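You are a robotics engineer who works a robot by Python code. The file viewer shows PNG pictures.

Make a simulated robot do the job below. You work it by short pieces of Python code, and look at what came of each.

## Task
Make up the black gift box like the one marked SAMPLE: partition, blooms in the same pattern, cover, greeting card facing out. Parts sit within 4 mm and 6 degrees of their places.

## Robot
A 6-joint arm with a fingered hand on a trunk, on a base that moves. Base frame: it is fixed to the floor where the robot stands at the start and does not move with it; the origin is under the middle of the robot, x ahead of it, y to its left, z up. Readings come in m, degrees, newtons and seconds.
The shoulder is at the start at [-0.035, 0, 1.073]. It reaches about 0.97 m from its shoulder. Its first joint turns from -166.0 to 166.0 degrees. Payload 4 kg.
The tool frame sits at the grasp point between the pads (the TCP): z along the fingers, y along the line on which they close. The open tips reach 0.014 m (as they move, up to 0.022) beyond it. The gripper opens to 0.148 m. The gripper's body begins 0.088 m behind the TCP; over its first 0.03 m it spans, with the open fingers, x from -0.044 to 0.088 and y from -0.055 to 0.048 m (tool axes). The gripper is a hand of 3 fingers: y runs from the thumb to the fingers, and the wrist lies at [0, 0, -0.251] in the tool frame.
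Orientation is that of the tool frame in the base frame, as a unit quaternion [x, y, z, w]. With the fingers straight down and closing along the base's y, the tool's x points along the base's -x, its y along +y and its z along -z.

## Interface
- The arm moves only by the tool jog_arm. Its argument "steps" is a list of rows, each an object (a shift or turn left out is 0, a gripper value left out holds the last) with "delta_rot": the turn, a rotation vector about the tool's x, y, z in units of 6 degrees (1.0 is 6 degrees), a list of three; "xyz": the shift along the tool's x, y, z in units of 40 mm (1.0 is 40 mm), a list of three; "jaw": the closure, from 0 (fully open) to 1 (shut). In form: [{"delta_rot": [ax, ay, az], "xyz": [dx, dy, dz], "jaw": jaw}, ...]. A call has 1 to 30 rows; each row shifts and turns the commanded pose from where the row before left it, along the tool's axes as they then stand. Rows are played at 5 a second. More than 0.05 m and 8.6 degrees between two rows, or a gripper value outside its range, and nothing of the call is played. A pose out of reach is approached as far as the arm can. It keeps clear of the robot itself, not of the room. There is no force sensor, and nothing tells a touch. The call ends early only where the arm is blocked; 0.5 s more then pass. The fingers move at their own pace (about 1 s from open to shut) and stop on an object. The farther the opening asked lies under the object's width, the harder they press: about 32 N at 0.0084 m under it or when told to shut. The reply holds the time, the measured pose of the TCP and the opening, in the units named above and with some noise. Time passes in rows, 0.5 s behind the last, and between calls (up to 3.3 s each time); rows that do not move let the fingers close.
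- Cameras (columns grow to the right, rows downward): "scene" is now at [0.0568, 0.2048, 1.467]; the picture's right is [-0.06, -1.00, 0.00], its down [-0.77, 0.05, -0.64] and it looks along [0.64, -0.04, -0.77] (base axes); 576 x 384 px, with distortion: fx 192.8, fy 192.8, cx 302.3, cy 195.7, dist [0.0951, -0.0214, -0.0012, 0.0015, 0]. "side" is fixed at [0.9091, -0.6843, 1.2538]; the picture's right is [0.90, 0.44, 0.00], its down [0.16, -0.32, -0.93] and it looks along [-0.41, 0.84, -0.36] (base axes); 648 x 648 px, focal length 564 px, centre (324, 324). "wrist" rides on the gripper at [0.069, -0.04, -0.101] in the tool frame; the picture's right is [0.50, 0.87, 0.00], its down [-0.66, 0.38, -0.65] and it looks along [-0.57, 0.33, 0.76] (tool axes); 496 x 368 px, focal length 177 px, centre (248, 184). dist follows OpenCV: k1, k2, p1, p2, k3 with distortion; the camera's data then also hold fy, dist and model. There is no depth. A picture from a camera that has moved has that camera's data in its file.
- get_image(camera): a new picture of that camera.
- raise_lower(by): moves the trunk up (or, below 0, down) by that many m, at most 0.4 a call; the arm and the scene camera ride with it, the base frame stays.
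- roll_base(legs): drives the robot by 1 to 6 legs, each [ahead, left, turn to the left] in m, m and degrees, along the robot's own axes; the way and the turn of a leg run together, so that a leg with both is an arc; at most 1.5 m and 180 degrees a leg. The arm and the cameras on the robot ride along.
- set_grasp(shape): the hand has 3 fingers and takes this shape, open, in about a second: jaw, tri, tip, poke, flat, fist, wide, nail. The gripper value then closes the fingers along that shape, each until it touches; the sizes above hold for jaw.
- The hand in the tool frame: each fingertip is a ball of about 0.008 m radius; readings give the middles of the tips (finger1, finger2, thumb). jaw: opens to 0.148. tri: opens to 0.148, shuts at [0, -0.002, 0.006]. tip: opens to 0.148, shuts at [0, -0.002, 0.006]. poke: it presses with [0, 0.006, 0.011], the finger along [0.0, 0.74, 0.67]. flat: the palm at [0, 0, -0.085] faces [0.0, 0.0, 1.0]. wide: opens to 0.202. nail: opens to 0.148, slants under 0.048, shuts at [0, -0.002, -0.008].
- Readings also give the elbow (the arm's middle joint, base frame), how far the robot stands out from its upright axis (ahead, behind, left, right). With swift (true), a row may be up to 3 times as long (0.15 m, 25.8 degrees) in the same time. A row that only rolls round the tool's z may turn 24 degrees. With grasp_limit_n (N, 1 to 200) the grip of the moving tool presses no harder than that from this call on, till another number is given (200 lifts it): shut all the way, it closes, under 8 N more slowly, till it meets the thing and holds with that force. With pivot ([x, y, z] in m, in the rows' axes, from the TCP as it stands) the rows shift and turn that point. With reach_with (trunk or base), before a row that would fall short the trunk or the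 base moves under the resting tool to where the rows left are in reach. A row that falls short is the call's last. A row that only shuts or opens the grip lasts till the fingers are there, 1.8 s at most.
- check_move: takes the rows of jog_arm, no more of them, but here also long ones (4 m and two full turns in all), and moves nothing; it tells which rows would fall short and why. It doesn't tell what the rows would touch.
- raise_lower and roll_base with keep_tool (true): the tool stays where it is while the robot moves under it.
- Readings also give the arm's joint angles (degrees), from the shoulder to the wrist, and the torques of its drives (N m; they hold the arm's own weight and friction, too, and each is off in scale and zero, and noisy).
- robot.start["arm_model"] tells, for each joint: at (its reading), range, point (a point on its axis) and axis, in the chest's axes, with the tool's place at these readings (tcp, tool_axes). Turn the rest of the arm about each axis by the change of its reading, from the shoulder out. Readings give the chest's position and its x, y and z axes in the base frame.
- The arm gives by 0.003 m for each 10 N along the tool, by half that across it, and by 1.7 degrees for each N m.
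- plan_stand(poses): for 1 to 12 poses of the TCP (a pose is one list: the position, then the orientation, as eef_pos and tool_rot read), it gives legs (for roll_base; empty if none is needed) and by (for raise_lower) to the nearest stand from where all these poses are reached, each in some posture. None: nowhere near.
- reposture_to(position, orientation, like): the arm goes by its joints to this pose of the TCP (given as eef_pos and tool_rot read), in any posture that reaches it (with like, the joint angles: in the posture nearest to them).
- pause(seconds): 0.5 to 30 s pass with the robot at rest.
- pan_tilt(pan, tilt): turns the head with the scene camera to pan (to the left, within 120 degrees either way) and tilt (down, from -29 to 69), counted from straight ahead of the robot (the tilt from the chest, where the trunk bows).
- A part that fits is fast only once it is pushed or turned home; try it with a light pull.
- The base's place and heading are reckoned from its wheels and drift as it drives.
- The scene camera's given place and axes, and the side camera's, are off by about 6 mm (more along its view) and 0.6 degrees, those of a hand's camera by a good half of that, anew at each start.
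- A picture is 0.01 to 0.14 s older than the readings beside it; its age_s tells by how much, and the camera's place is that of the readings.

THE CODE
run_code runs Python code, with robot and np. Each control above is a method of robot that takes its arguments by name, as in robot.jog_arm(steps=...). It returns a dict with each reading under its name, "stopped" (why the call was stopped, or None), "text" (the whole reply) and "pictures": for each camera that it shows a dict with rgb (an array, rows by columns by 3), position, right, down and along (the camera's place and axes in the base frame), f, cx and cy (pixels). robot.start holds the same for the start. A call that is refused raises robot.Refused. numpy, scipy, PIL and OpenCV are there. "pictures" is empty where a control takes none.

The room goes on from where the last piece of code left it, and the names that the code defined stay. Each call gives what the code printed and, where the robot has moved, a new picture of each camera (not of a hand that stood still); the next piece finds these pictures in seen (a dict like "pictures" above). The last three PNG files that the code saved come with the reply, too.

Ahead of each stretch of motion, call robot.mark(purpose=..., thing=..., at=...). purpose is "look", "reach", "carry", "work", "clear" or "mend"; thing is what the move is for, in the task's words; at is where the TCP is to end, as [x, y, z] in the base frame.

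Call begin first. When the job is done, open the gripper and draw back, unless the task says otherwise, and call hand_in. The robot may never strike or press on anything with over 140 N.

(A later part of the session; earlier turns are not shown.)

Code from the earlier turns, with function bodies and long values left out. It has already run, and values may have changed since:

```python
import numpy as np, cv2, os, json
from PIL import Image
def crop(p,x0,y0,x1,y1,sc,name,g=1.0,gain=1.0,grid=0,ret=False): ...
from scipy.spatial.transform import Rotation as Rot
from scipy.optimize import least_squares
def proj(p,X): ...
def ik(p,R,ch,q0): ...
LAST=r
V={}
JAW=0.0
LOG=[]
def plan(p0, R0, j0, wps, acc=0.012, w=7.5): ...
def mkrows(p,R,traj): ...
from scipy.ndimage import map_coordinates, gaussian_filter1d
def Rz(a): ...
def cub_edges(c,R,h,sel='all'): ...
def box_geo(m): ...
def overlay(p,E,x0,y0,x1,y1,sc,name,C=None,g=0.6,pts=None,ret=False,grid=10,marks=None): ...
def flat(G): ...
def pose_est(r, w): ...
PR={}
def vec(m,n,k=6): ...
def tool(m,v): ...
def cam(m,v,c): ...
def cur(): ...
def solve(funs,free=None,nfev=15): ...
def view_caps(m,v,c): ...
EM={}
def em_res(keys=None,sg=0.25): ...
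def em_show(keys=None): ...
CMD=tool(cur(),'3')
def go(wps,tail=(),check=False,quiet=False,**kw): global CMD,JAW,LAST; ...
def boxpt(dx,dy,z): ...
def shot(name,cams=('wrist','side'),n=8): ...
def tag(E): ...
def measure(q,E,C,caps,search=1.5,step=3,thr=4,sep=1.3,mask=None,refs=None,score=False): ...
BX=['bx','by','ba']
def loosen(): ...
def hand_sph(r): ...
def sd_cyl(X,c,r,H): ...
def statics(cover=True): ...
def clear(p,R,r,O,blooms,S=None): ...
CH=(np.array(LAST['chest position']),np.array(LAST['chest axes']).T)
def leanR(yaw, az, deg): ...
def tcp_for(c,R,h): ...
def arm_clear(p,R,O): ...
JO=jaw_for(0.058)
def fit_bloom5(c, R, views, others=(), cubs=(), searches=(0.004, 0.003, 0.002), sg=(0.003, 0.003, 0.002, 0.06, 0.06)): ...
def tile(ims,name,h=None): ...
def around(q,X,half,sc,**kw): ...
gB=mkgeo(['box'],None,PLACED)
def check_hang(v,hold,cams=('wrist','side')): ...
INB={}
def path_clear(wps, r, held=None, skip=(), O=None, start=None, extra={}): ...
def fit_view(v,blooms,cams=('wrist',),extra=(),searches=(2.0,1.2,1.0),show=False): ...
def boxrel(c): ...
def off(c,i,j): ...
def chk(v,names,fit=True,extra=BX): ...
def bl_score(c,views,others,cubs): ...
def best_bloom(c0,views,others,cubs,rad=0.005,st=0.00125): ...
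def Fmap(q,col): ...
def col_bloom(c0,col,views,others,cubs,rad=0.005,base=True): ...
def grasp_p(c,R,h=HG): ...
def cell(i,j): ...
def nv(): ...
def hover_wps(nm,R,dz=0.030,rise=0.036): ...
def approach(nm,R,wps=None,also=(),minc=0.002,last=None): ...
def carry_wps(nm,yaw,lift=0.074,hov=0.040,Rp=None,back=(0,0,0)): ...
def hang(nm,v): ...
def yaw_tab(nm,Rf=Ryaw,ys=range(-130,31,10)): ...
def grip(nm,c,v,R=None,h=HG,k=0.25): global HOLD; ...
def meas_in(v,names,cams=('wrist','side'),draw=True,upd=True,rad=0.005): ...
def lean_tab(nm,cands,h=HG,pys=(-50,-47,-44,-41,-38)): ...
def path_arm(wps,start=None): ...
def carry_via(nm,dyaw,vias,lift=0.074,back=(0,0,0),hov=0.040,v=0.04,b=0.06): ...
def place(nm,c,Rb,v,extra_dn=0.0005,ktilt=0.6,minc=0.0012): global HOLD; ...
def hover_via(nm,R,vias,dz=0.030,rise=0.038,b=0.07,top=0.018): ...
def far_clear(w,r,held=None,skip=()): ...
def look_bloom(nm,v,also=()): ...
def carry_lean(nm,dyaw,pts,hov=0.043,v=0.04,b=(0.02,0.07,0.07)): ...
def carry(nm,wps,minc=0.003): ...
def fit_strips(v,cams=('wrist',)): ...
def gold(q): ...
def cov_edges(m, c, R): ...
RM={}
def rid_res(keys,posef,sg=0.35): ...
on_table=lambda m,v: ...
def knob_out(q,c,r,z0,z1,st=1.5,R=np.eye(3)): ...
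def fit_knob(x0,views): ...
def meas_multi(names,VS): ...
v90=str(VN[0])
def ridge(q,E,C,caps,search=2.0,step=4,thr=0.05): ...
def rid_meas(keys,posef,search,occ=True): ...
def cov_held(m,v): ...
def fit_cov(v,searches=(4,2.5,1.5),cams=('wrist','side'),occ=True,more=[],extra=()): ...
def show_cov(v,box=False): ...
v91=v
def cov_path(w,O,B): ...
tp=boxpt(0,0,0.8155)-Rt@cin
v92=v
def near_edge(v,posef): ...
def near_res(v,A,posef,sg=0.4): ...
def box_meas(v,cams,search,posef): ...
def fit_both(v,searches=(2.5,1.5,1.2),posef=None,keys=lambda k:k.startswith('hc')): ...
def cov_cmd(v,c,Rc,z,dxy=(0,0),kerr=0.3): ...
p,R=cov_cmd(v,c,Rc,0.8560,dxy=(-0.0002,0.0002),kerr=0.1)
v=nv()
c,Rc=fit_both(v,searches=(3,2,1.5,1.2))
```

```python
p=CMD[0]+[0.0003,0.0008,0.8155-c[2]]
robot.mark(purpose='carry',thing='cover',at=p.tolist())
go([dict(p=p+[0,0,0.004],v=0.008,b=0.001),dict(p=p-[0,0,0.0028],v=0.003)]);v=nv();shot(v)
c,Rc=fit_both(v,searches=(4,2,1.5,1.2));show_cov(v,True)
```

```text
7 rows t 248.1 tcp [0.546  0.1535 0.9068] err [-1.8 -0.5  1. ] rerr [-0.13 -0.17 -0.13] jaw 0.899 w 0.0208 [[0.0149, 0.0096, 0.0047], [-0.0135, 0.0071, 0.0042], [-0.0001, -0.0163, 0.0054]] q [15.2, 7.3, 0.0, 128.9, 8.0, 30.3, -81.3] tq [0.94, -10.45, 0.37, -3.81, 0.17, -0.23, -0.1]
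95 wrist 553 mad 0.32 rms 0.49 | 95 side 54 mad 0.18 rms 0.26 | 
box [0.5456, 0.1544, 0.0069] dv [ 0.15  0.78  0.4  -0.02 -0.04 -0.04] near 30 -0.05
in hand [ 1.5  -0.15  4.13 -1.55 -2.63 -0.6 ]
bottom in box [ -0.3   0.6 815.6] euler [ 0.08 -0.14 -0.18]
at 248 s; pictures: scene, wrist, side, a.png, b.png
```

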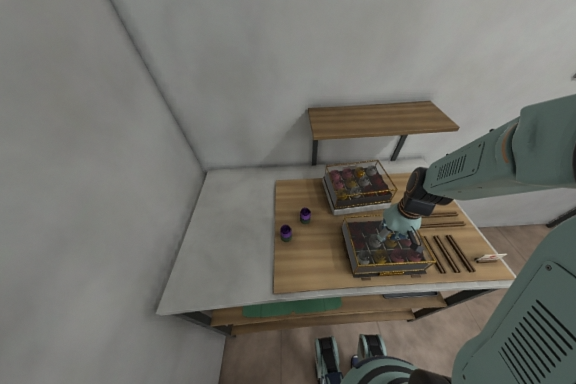

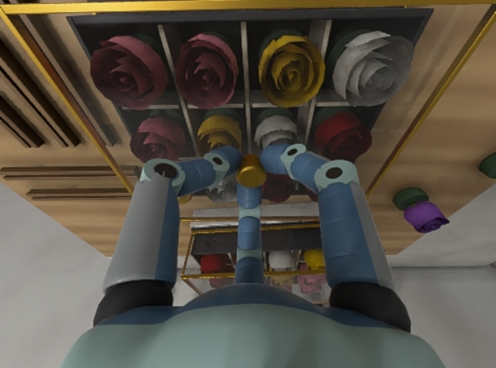

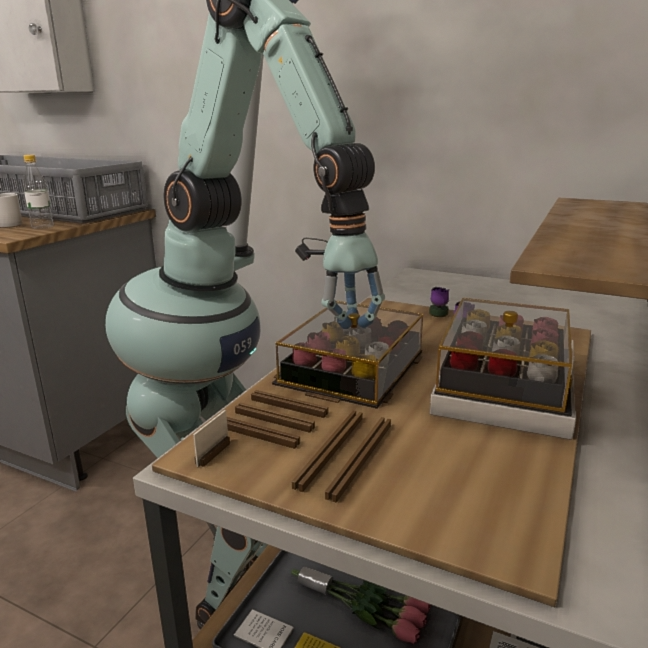

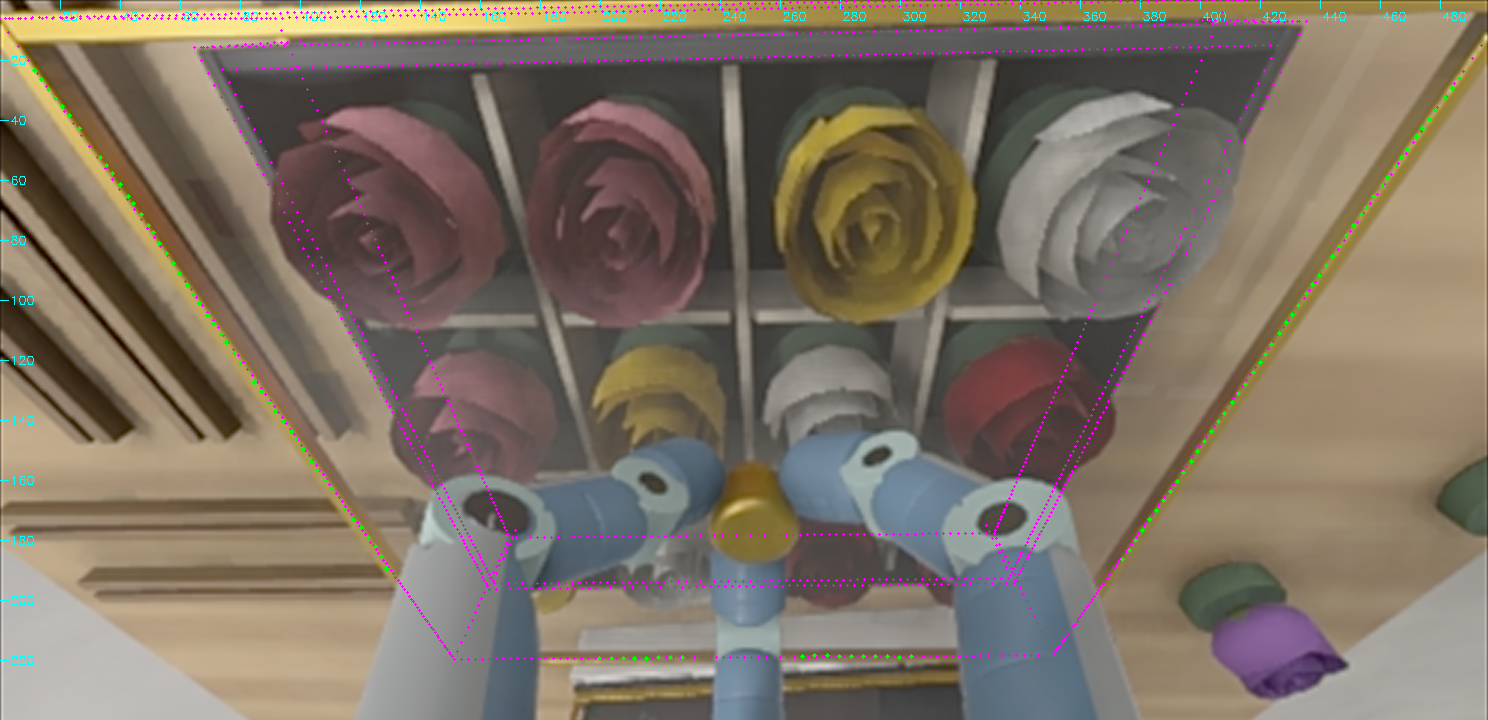

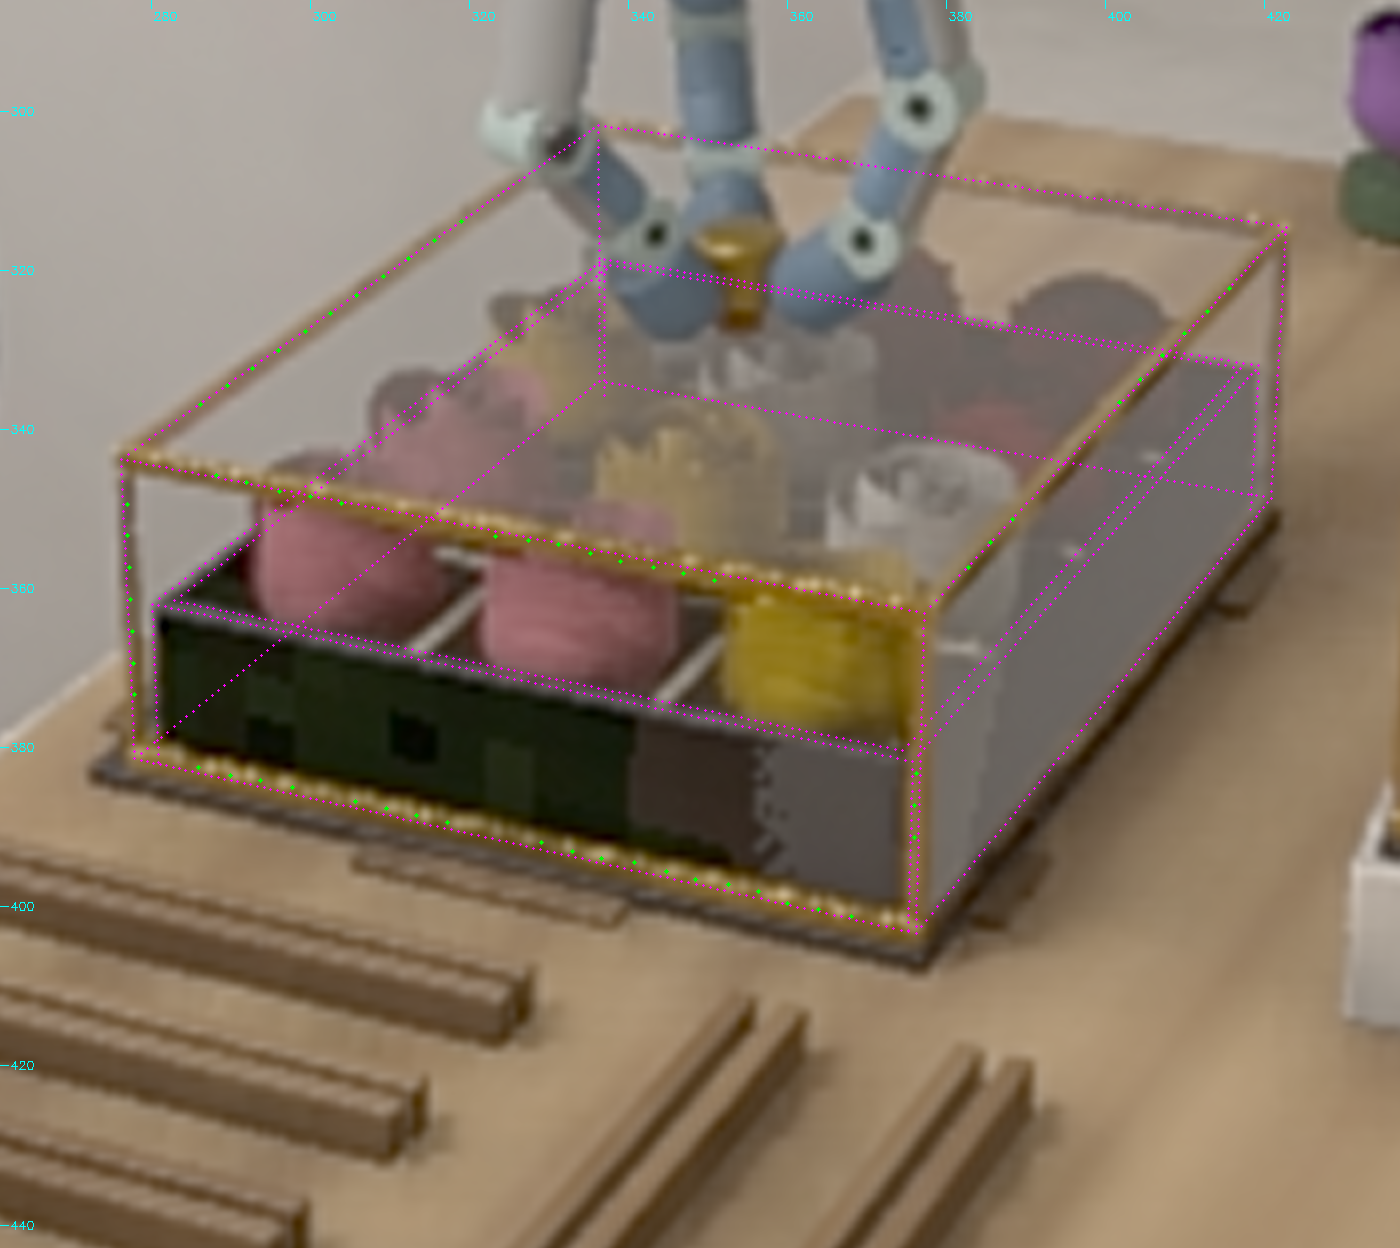

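```python
BOXNOW={k:PR[k][0] for k in BX}
for k,x in zip(BX,(0.5456,0.1538,0.0065)): PR[k][0]=x
m=cur()
ims=[]
for v,(x0,y0,x1,y1) in(('43',(280,30,430,110)),('47',(195,35,320,125)),('49',(165,75,255,140)),('51',(150,80,250,150))):
    ims.append(crop(cam(m,v,'wrist'),x0,y0,x1,y1,750/(x1-x0),'',g=0.6,grid=10,ret=True))
H=max(i.shape[0] for i in ims);ims=[np.pad(i,((0,H-i.shape[0]),(0,752-i.shape[1]),(0,0))) for i in ims]
Image.fromarray(np.concatenate([np.concatenate(ims[:2],1),np.concatenate(ims[2:],1)])).save('a.png')
print(robot.start['text'][:3000])
```

```text
t: 0.0
eef_pos: [0.4391, 0.0981, 1.1129]
tool_rot: [-0.001, 1.0, 0.0, 0.0]
gripper_width: 0.1478
shape: jaw
fingertips: [[0.0706, 0.0413, 0.0055], [-0.0712, 0.0412, 0.0059], [0.0006, -0.0819, 0.0057]]
joint angles: [-13.2, 6.8, 0.0, 89.5, -2.3, 74.2, -76.3]
joint torques: [0.42, -14.36, -0.06, -6.95, 0.05, 0.05, 0.01]
elbow: [0.1071, 0.0192, 1.4205]
trunk travel left (down, up): [-0.225, 0.092]
robot x, y, heading: [0.0026, 0.0028, 0.1]
stands out: [0.522, 0.302, 0.339, 0.26]
chest position: [-0.0641, -0.0003, 1.0778]
chest axes: [[0.9857, 0.0, -0.1686], [0.0, 1.0, 0.0], [0.1686, 0.0, 0.9857]]
head pan, tilt: [-3.7, 50.1]
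at 248 s; pictures: a.png
```

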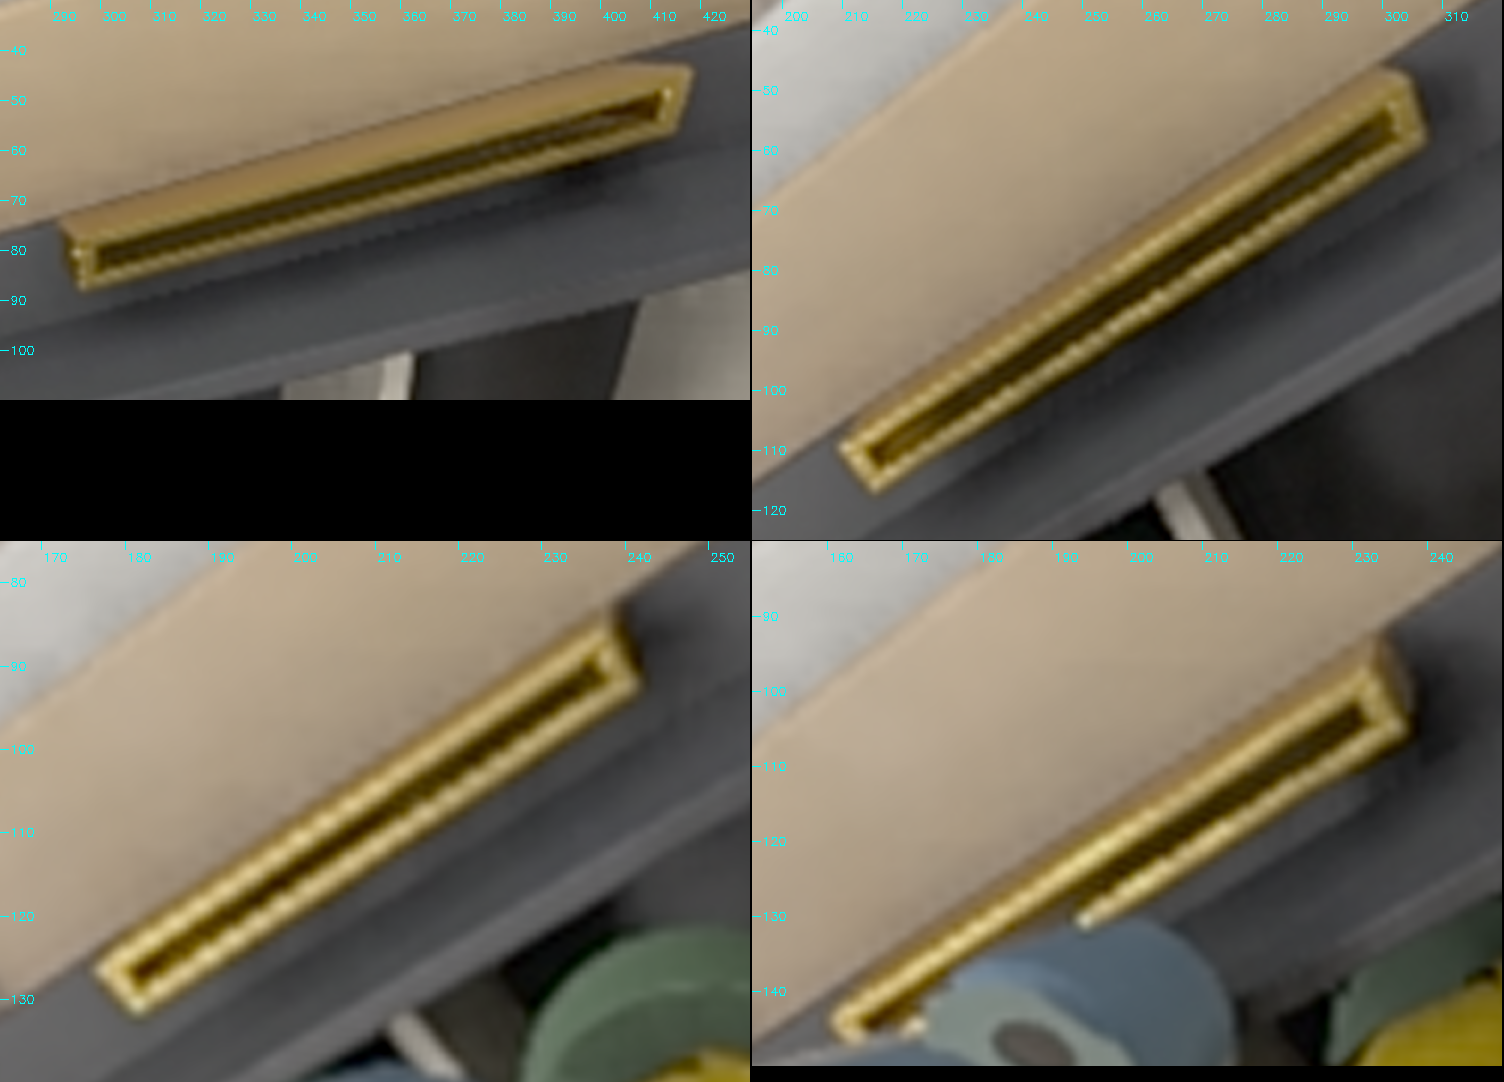

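```python
obs={'LB':{'43':(296,88),'47':(215.5,117.5),'49':(181.5,132)},'LF':{'47':(209.5,110),'49':(176.5,126),'51':(160.5,143)},'RF':{'43':(418.5,43.5),'47':(304.5,48),'49':(238,84.5),'51':(233.5,96)},'RB':{'43':(415,56),'47':(307.5,58),'49':(242,92),'51':(238,105)}}
for k,o in obs.items():
    so=least_squares(lambda X:np.concatenate([proj(cam(m,v_,'wrist'),X)[0]-u for v_,u in o.items()]),[0.445,0.15,0.825]);print(k,so.x,np.round(boxrel(so.x)*1e3,1),np.round(so.fun,1))
for k,x,s in(('hx',-0.098,0.01),('hy',0.0,0.003),('hz',0.826,0.01),('hw',0.008,0.003),('hl',0.075,0.005),('hsw',0.004,0.002),('hsl',0.071,0.004)): PR['H_'+k]=[x,x,s]
def holder_geo(m,v=None):
    R=Rz(m['ba']);t=np.array([m['bx'],m['by'],0])+R@[m['H_hx'],m['H_hy'],m['H_hz']];H=m['H_hz']-0.8155;c=t-[0,0,H/2]
    W,L,w,l=m['H_hw']/2,m['H_hl']/2,m['H_hsw']/2,m['H_hsl']/2
    C=[(c+R@[s*(W+w)/2,0,0],R,np.array([(W-w)/2,L,H/2])) for s in(-1,1)]+[(c+R@[0,s*(L+l)/2,0],R,np.array([W,(L-l)/2,H/2])) for s in(-1,1)]
    return C,cub_edges(c,R,[W,L,H/2])+cub_edges(c,R,[w,l,H/2],'top')
```

```text
LB [0.4533 0.1153 0.8313] [-92.5 -37.9 831.3] [ 0.1  0.2 -0.3 -0.2  0.2  0. ]
LF [0.4461 0.1146 0.8303] [-99.8 -38.6 830.3] [-0.4 -0.7  0.1  0.3  0.4  0.6]
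RF [0.4463 0.1915 0.8298] [-99.   38.4 829.8] [-0.3 -0.5 -0.  -1.   0.2  1.1  0.3  0.7]
RB [0.4528 0.1914 0.8303] [-92.5  38.2 830.3] [-0.1 -0.4  0.1  0.  -0.2  0.6  0.3 -0. ]
at 248 s; pictures: none, as the robot has not moved
```

```python
for k,x,s in(('hx',-0.096,0.003),('hy',0.0,0.002),('hz',0.8303,0.002),('hw',0.007,0.002),('hl',0.0766,0.003),('hsw',0.0036,0.002),('hsl',0.072,0.003)): PR['H_'+k]=[x,x,s]
def gH(m,v): return {'box':box_geo(m),'cover':holder_geo(m)}
HV=['43','45','47','49','51','53','65','69','71']
for s_ in(1.5,1.0,0.9):
    m=cur();K=[]
    for v_ in HV:
        C,E=holder_geo(m);Cb,Eb=box_geo(m)
        A=measure(cam(m,v_,'wrist'),E,C+Cb,[c_ if c_[2]>0.02 else (c_[0],c_[1],min(c_[2],0.0135)) for c_ in view_caps(m,v_,'wrist')],search=s_,step=2,thr=3,sep=1.2)
        RM[(v_,'H')]=A
    def fH(m):
        E=np.array(holder_geo(m)[1]);r=[]
        for v_ in HV:
            A=RM[(v_,'H')]
            if not len(A): continue
            i=A[:,0].astype(int);X=E[i,0]+A[:,1:2]*(E[i,1]-E[i,0]);r.append(((proj(cam(m,v_,'wrist'),X)-A[:,2:4])*A[:,4:6]).sum(1)*A[:,6]/0.3/np.sqrt(np.maximum(np.bincount(i)[i]/5,1)))
        return np.concatenate(r)
    sd=solve([fH],free=lambda k:k.startswith('H_'))
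print({k:(round(float(PR[k][0])*1e3,1),round(float(sd[k])*1e3,2)) for k in sd})
m=cur();C,E=holder_geo(m)
ims=[overlay(cam(m,v_,'wrist'),E,x0,y0,x1,y1,750/(x1-x0),'',C=C,ret=True) for v_,(x0,y0,x1,y1) in(('43',(280,30,430,110)),('47',(195,35,320,125)),('49',(165,75,255,140)),('51',(150,80,250,150)))]
H=max(i.shape[0] for i in ims);ims=[np.pad(i,((0,H-i.shape[0]),(0,752-i.shape[1]),(0,0))) for i in ims]
Image.fromarray(np.concatenate([np.concatenate(ims[:2],1),np.concatenate(ims[2:],1)])).save('a.png')
print(robot.start['arm_model']); print(LAST['text'])
CH0=np.array([0,0.0255,0.006])
def pose_list(p,R): return list(p)+list(Rot.from_matrix(R).as_quat())
for dg in(8,14):
    Rp=leanR(-90,180,dg);pp=boxpt(-0.096,0,0.8595)-Rp@CH0;Rk=leanR(-90,180,dg-2);pk=np.array([0.4821,-0.1729,0.854])-Rk@CH0
    print(dg,pp,ik(pp,Rp,CH,[10,0,0,130,0,40,-10]));r=robot.plan_stand(poses=[pose_list(pp,Rp),pose_list(pp+[0,0,0.04],Rp),pose_list(pk,Rk)]);print(r['text'] if r else r)
```

```text
{'H_hx': (-95.9, 0.02), 'H_hy': (-0.2, 0.03), 'H_hz': (830.7, 0.06), 'H_hw': (6.8, 0.04), 'H_hl': (76.2, 0.07), 'H_hsw': (3.5, 0.04), 'H_hsl': (71.0, 0.09)}
{'at': [-13.24, 6.79, 0.0, 89.5, -2.3, 74.25, -76.32], 'range': [[-164.0, 164.0], [-84.0, 118.0], [0.0, 0.0], [2.0, 147.0], [-164.0, 164.0], [-115.0, 115.0], [-172.0, 172.0]], 'point': [[0.03, 0.0, -0.1675], [0.03, 0.0, 0.0], [0.0429, 0.003, 0.1115], [0.1099, 0.0188, 0.3673], [0.2209, 0.0449, 0.3929], [0.4483, 0.0984, 0.3672], [0.4601, 0.0984, 0.2982]], 'axis': [[0.0, 0.0, -1.0], [-0.2291, 0.9734, 0.0], [0.0, 0.0, 0.0], [-0.2291, 0.9734, 0.0], [0.9675, 0.2277, -0.1096], [-0.2332, 0.9716, -0.04], [0.1689, 0.0, -0.9856]], 'slides': [False, False, False, False, False, False, False], 'tcp': [0.4906, 0.0984, 0.1201], 'tool_axes': [[-0.9856, 0.0, -0.1689],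 [0.0, 1.0, 0.0], [0.1689, 0.0, -0.9856]]}
t: 248.1
eef_pos: [0.5457, 0.1546, 0.9067]
tool_rot: [0.264, 0.964, 0.013, 0.039]
gripper_width: 0.0208
shape: jaw
fingertips: [[0.0149, 0.0096, 0.0047], [-0.0135, 0.0071, 0.0042], [-0.0001, -0.0163, 0.0054]]
joint angles: [15.2, 7.3, 0.0, 128.9, 8.0, 30.3, -81.3]
joint torques: [0.94, -10.45, 0.37, -3.81, 0.17, -0.23, -0.1]
elbow: [0.3124, 0.2234, 1.4179]
joints allow a turn about the tool's z of: [250.0, -90.0]
trunk travel left (down, up): [-0.225, 0.092]
robot x, y, heading: [0.2002, 0.2422, -0.3]
stands out: [0.4, 0.302, 0.339, 0.26]
chest position: [0.138, 0.2467, 1.0784]
chest axes: [[0.9857, -0.0055, -0.1685], [0.0056, 1.0, 0.0], [0.1685, -0.0009, 0.9857]]
head pan, tilt: [-3.7, 50.1]
8 [0.4235 0.1532 0.8619] (array([ 23.4546,   4.6861,   0.    , 147.    ,  24.716 ,  16.8855, -46.9575]), np.float64(21.282132221685433))
legs: [[-0.075, 0.0, 0.0]]
by: 0.0
14 [0.4234 0.1532 0.8592] (array([ 26.1938,   5.5538,   0.    , 147.    ,  41.826 ,  15.6007, -66.3563]), np.float64(35.6568170019765))
legs: [[-0.075, 0.0, 0.0]]
by: 0.0
at 248 s; pictures: scene, wrist, side, a.png
```

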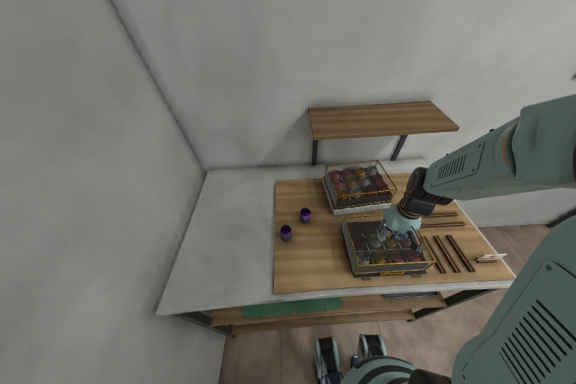

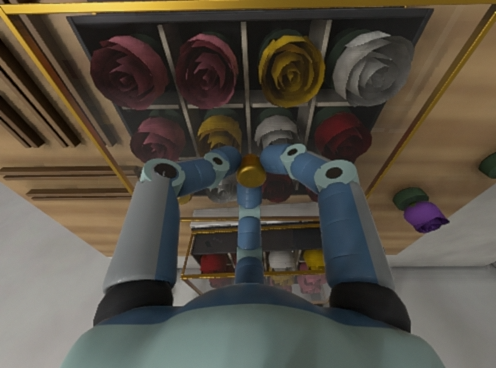

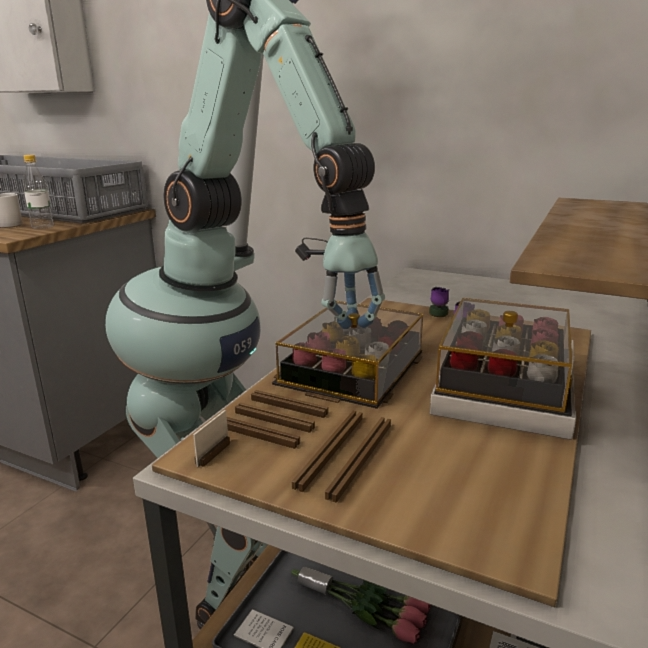

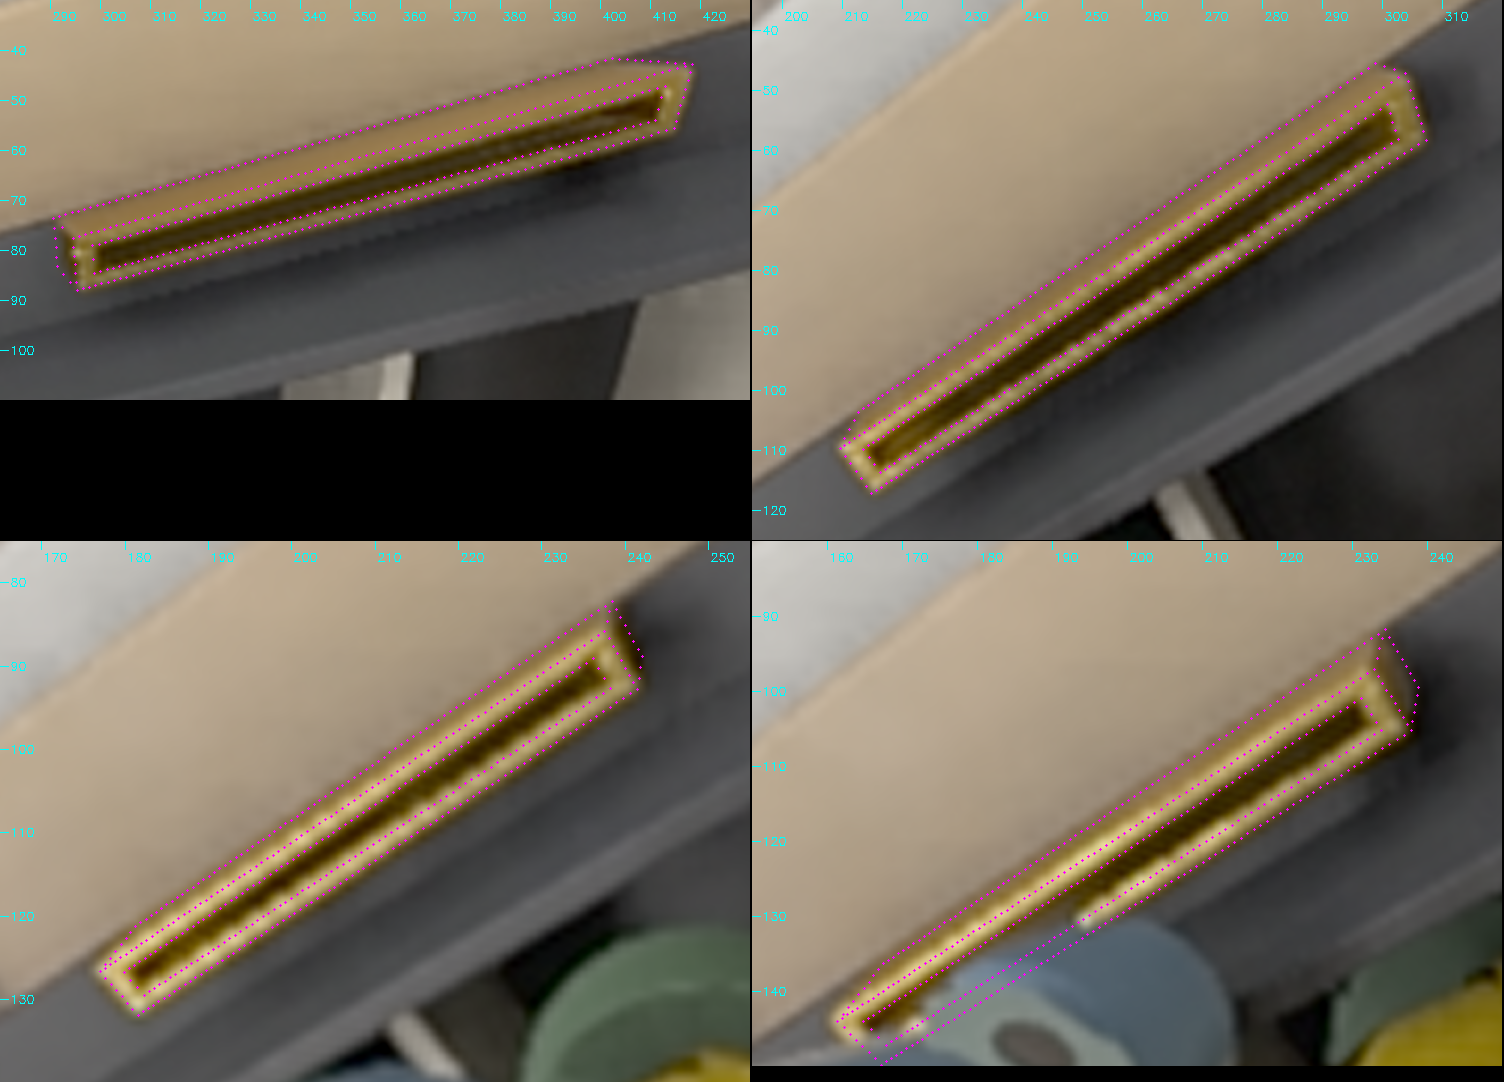

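```python
for k in BX: PR[k][0]=BOXNOW[k]
p=CMD[0]+[0.0012,-0.0004,0.0024]
robot.mark(purpose='clear',thing='cover',at=(p+[-0.004,0,0.042]).tolist())
go([dict(p=p,v=0.004)],tail=[JO],grasp_limit_n=8)
JCO=0.37
w=[dict(p=CMD[0]+[-0.004,0,0.042],v=0.02)]
tr=plan(*CMD,JAW,w);tr=[(t[0],t[1],JO if i<2 else JCO) for i,t in enumerate(tr)];print(len(tr))
def go_traj(tr,**kw):
    global JAW,LAST,CMD
    LAST=robot.jog_arm(steps=mkrows(*CMD,tr),**kw);JAW=tr[-1][2];CMD=tr[-1][:2]
    pm_,Rm=pose_est(LAST,robot.get_image(camera='wrist')['pictures']['wrist']);LOG.append(({k:v for k,v in LAST.items() if k not in('pictures','text')},pm_,Rm,CMD,JAW))
    print(len(tr),'rows t',LAST['t'],'tcp',pm_,'err',np.round((pm_-CMD[0])*1e3,1),'rerr',np.round(np.degrees(Rot.from_matrix(Rm@CMD[1].T).as_rotvec()),2),LAST['fingertips'],LAST['joint angles'],LAST['stopped'])
    if LAST['stopped']: raise RuntimeError(LAST['stopped'])
go_traj(tr)
v=nv();shot(v)
for k,x in zip(('qx','qy','qa'),(0,0,0)): PR[k]=[x,x,0.003 if k!='qa' else 0.01]
def cov_on(m,v=None): return np.array([m['bx'],m['by'],0.8156])+Rz(m['ba'])@[m['qx'],m['qy'],0],Rz(m['ba']+m['qa'])
c,Rc=fit_both(v,posef=cov_on,keys=lambda k:k in('qx','qy','qa'))
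m=cur();overlay(cam(m,v,'wrist'),cov_edges(m,*cov_on(m))+box_geo(m)[1]+holder_geo(m)[1],0,0,496,240,3,'a.png',grid=20)
```

```text
3 rows t 249.7 tcp [0.5467 0.1526 0.9076] err [-2.3 -1.  -0.6] rerr [-0.19 -0.1  -0.15] jaw 0.608 w 0.0583 [[0.0322, 0.0187, 0.0067], [-0.0319, 0.0181, 0.0057], [0.0007, -0.0367, 0.006]] q [15.3, 7.3, 0.0, 128.7, 7.9, 30.5, -81.3] tq [0.33, -11.88, -0.18, -4.88, 0.03, -0.09, 0.0]
4
4 rows t 250.7 tcp [0.5435 0.1524 0.9495] err [-1.5 -1.2 -0.7] rerr [-0.16 -0.16 -0.22] [[0.048, 0.0268, 0.0059], [-0.047, 0.0273, 0.006], [0.0004, -0.0543, 0.0059]] [15.7, 1.9, 0.0, 127.1, 6.8, 37.4, -80.2] None
96 wrist 614 mad 0.33 rms 0.44 | 96 side 49 mad 0.15 rms 0.30 | 
box [0.5456, 0.1535, 0.0044] dv [ 0.34  0.73  0.01 -0.06 -0.04 -0.05] near 30 -0.04
in hand [ 1.5  -0.15  4.13 -1.55 -2.63 -0.6 ]
bottom in box [  0.3   0.5 815.6] euler [0.   0.   0.08]
at 251 s; pictures: scene, wrist, side, a.png
```

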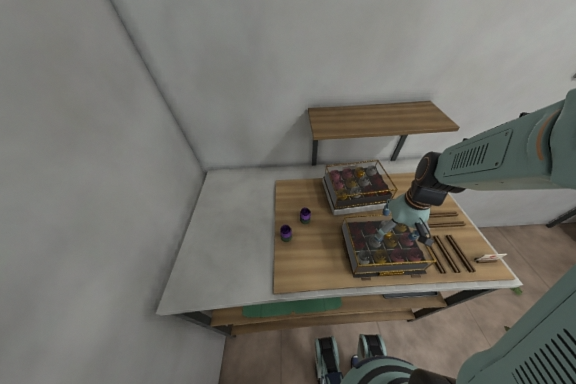

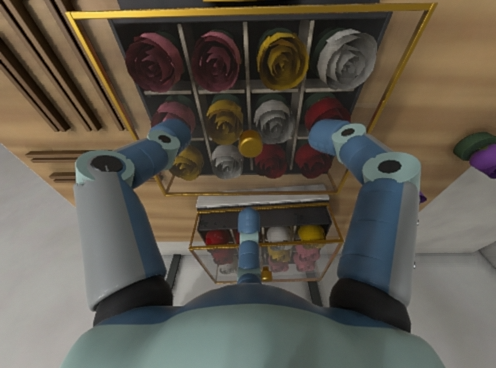

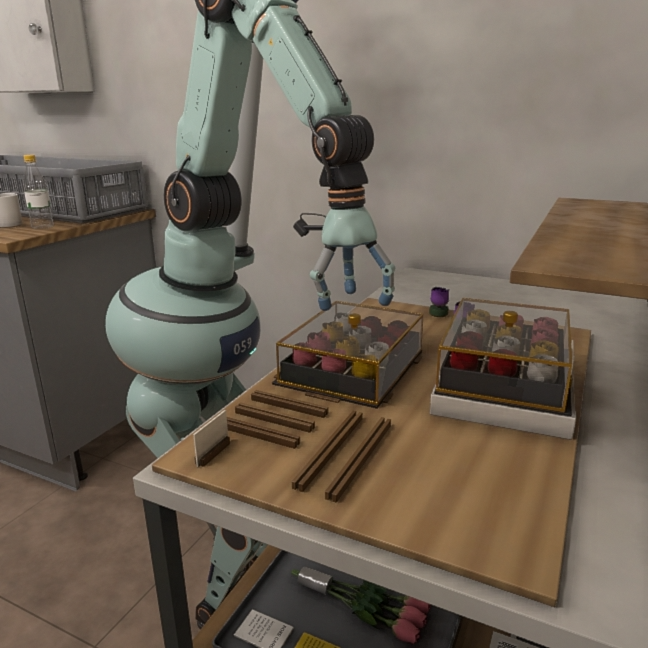

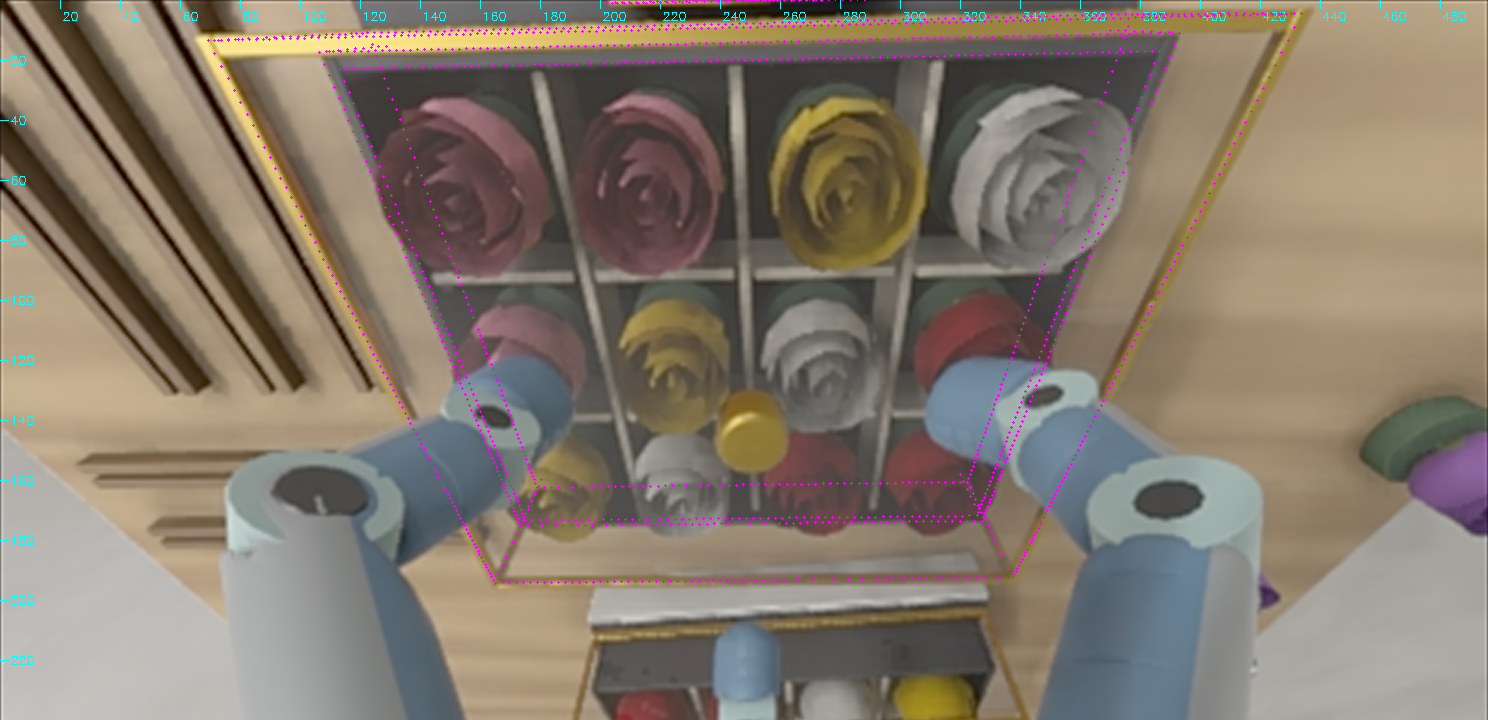

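```python
robot.mark(purpose='reach',thing='greeting card',at=[0.455,-0.173,0.86])
LAST=robot.roll_base(legs=[[-0.13,-0.12,0.0]]);print(LAST['text'])
v=nv();shot(v,cams=('wrist','side','scene'));print(V[v]['pose'][0],Rot.from_matrix(V[v]['pose'][1]@CMD[1].T).as_rotvec()*57.3)
m=cur();E=cov_edges(m,*cov_on(m))+box_geo(m)[1]+holder_geo(m)[1]
overlay(cam(m,v,'wrist'),E,0,0,496,300,3,'a.png',grid=20)
```

```text
t: 252.7
eef_pos: [0.4187, 0.035, 0.9489]
tool_rot: [0.264, 0.964, 0.013, 0.038]
gripper_width: 0.0921
shape: jaw
fingertips: [[0.048, 0.0268, 0.0059], [-0.047, 0.0273, 0.006], [0.0002, -0.0548, 0.0061]]
joint angles: [15.7, 1.9, 0.0, 127.1, 6.8, 37.4, -80.2]
joint torques: [0.63, -10.69, 0.08, -5.59, 0.03, -0.05, -0.02]
elbow: [0.1542, 0.1139, 1.4315]
trunk travel left (down, up): [-0.225, 0.092]
robot x, y, heading: [0.0793, 0.1319, -0.1]
stands out: [0.418, 0.303, 0.339, 0.26]
chest position: [0.0136, 0.1287, 1.0779]
chest axes: [[0.9857, -0.0044, -0.1684], [0.0045, 1.0, 0.0002], [0.1683, -0.001, 0.9857]]
head pan, tilt: [-3.7, 50.1]
[0.4193 0.0351 0.9491] [-0.1167 -0.1485 -0.1195]
at 253 s; pictures: scene, wrist, side, a.png
```

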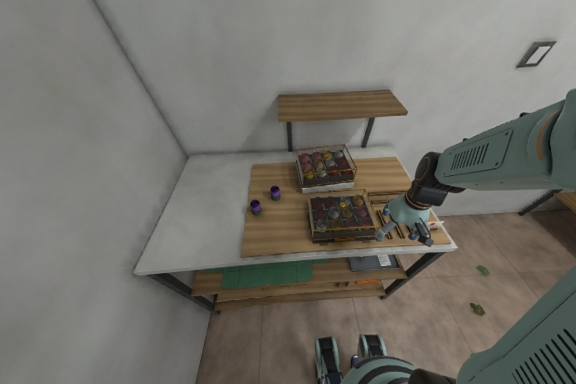

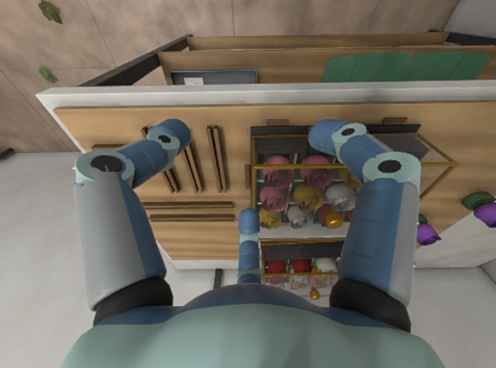

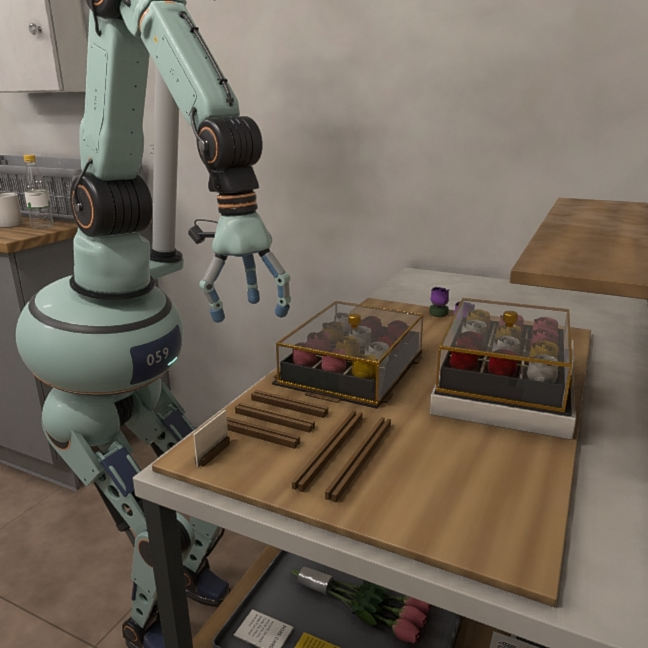

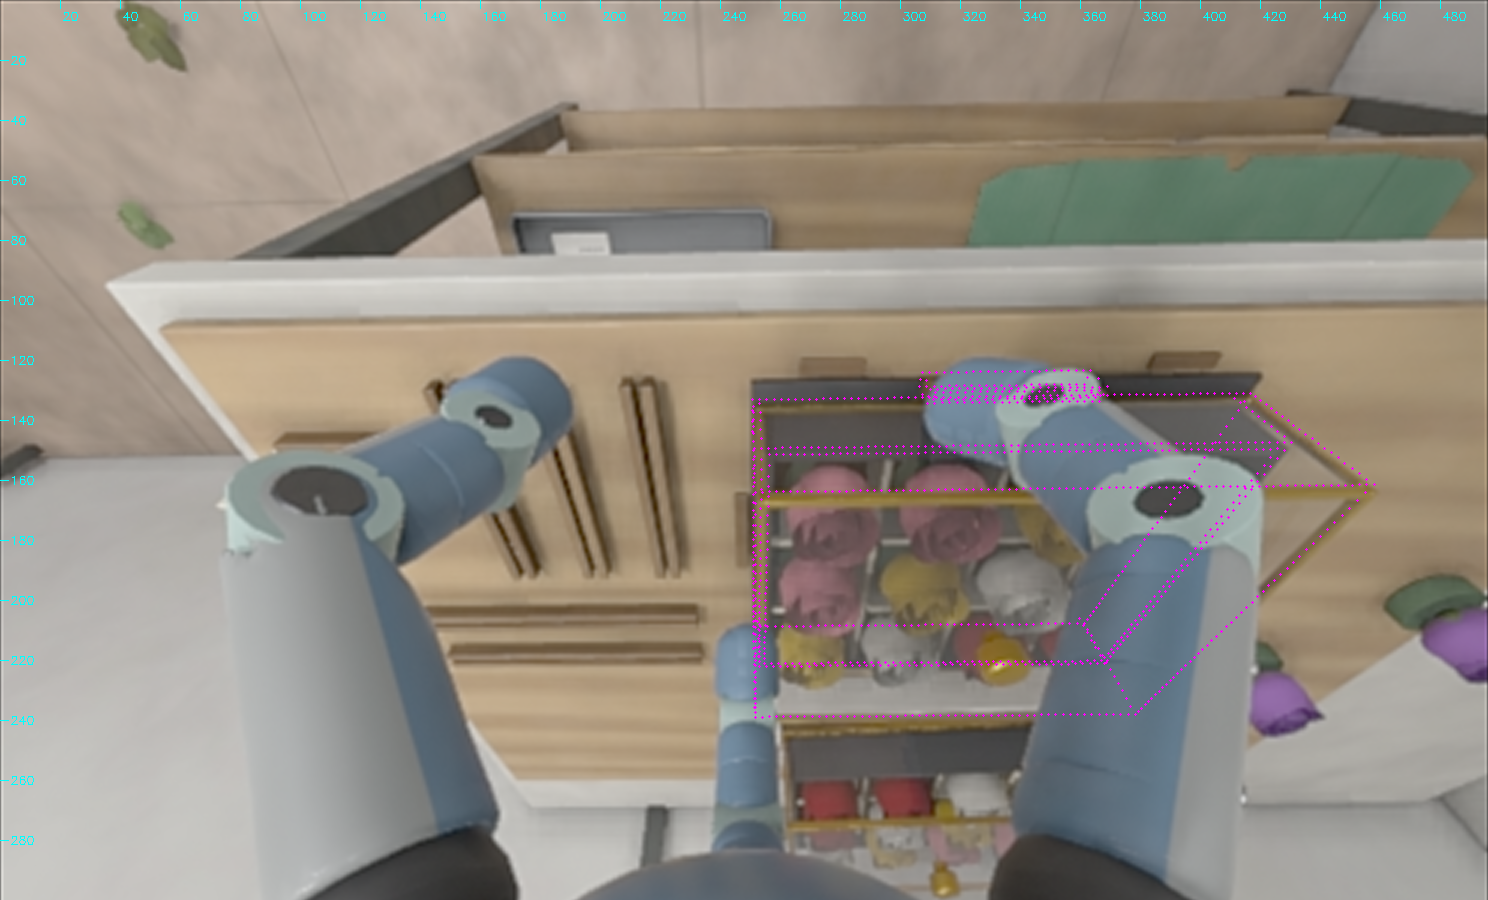

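```python
v97=v
for i,s in((0,0.01),(1,0.01),(5,0.02)): PR['v%s_%d'%(v,i)][2]=s
K=[(v,'wrist')]
for s_ in(5,3,2,1.5):
    rid_meas(K,cov_on,s_);F=[rid_res(K,cov_on)]
    if s_<4: box_meas(v,('wrist',),s_*0.7,cov_on);F.append(em_res(K))
    sd=solve(F,free=lambda k:k.startswith('v%s_'%v),nfev=10)
m=cur();print(np.round(vec(m,'v%s_'%v)*[1e3,1e3,1e3,57.3,57.3,57.3],2),np.round(np.array(list(sd.values()))*1e3,2),len(RM[K[0]]));em_show(K)
E=cov_edges(m,*cov_on(m))+box_geo(m)[1]+holder_geo(m)[1]
overlay(cam(m,v,'wrist'),E,235,110,475,250,6,'a.png',grid=20,pts=RM[K[0]][:,2:4])
p,R=tool(m,v);T=p+np.array(V[v]['r']['fingertips'])@R.T
overlay(cam(m,v,'side'),[],190,250,310,335,10,'b.png',marks=T)
```

```text
[-3.49  1.62 -1.09 -0.1   0.11 -0.47] [0.34 0.29 0.29 1.1  1.11 1.66] 56
97 wrist 80 mad 0.35 rms 0.54 |
at 253 s; pictures: a.png, b.png
```

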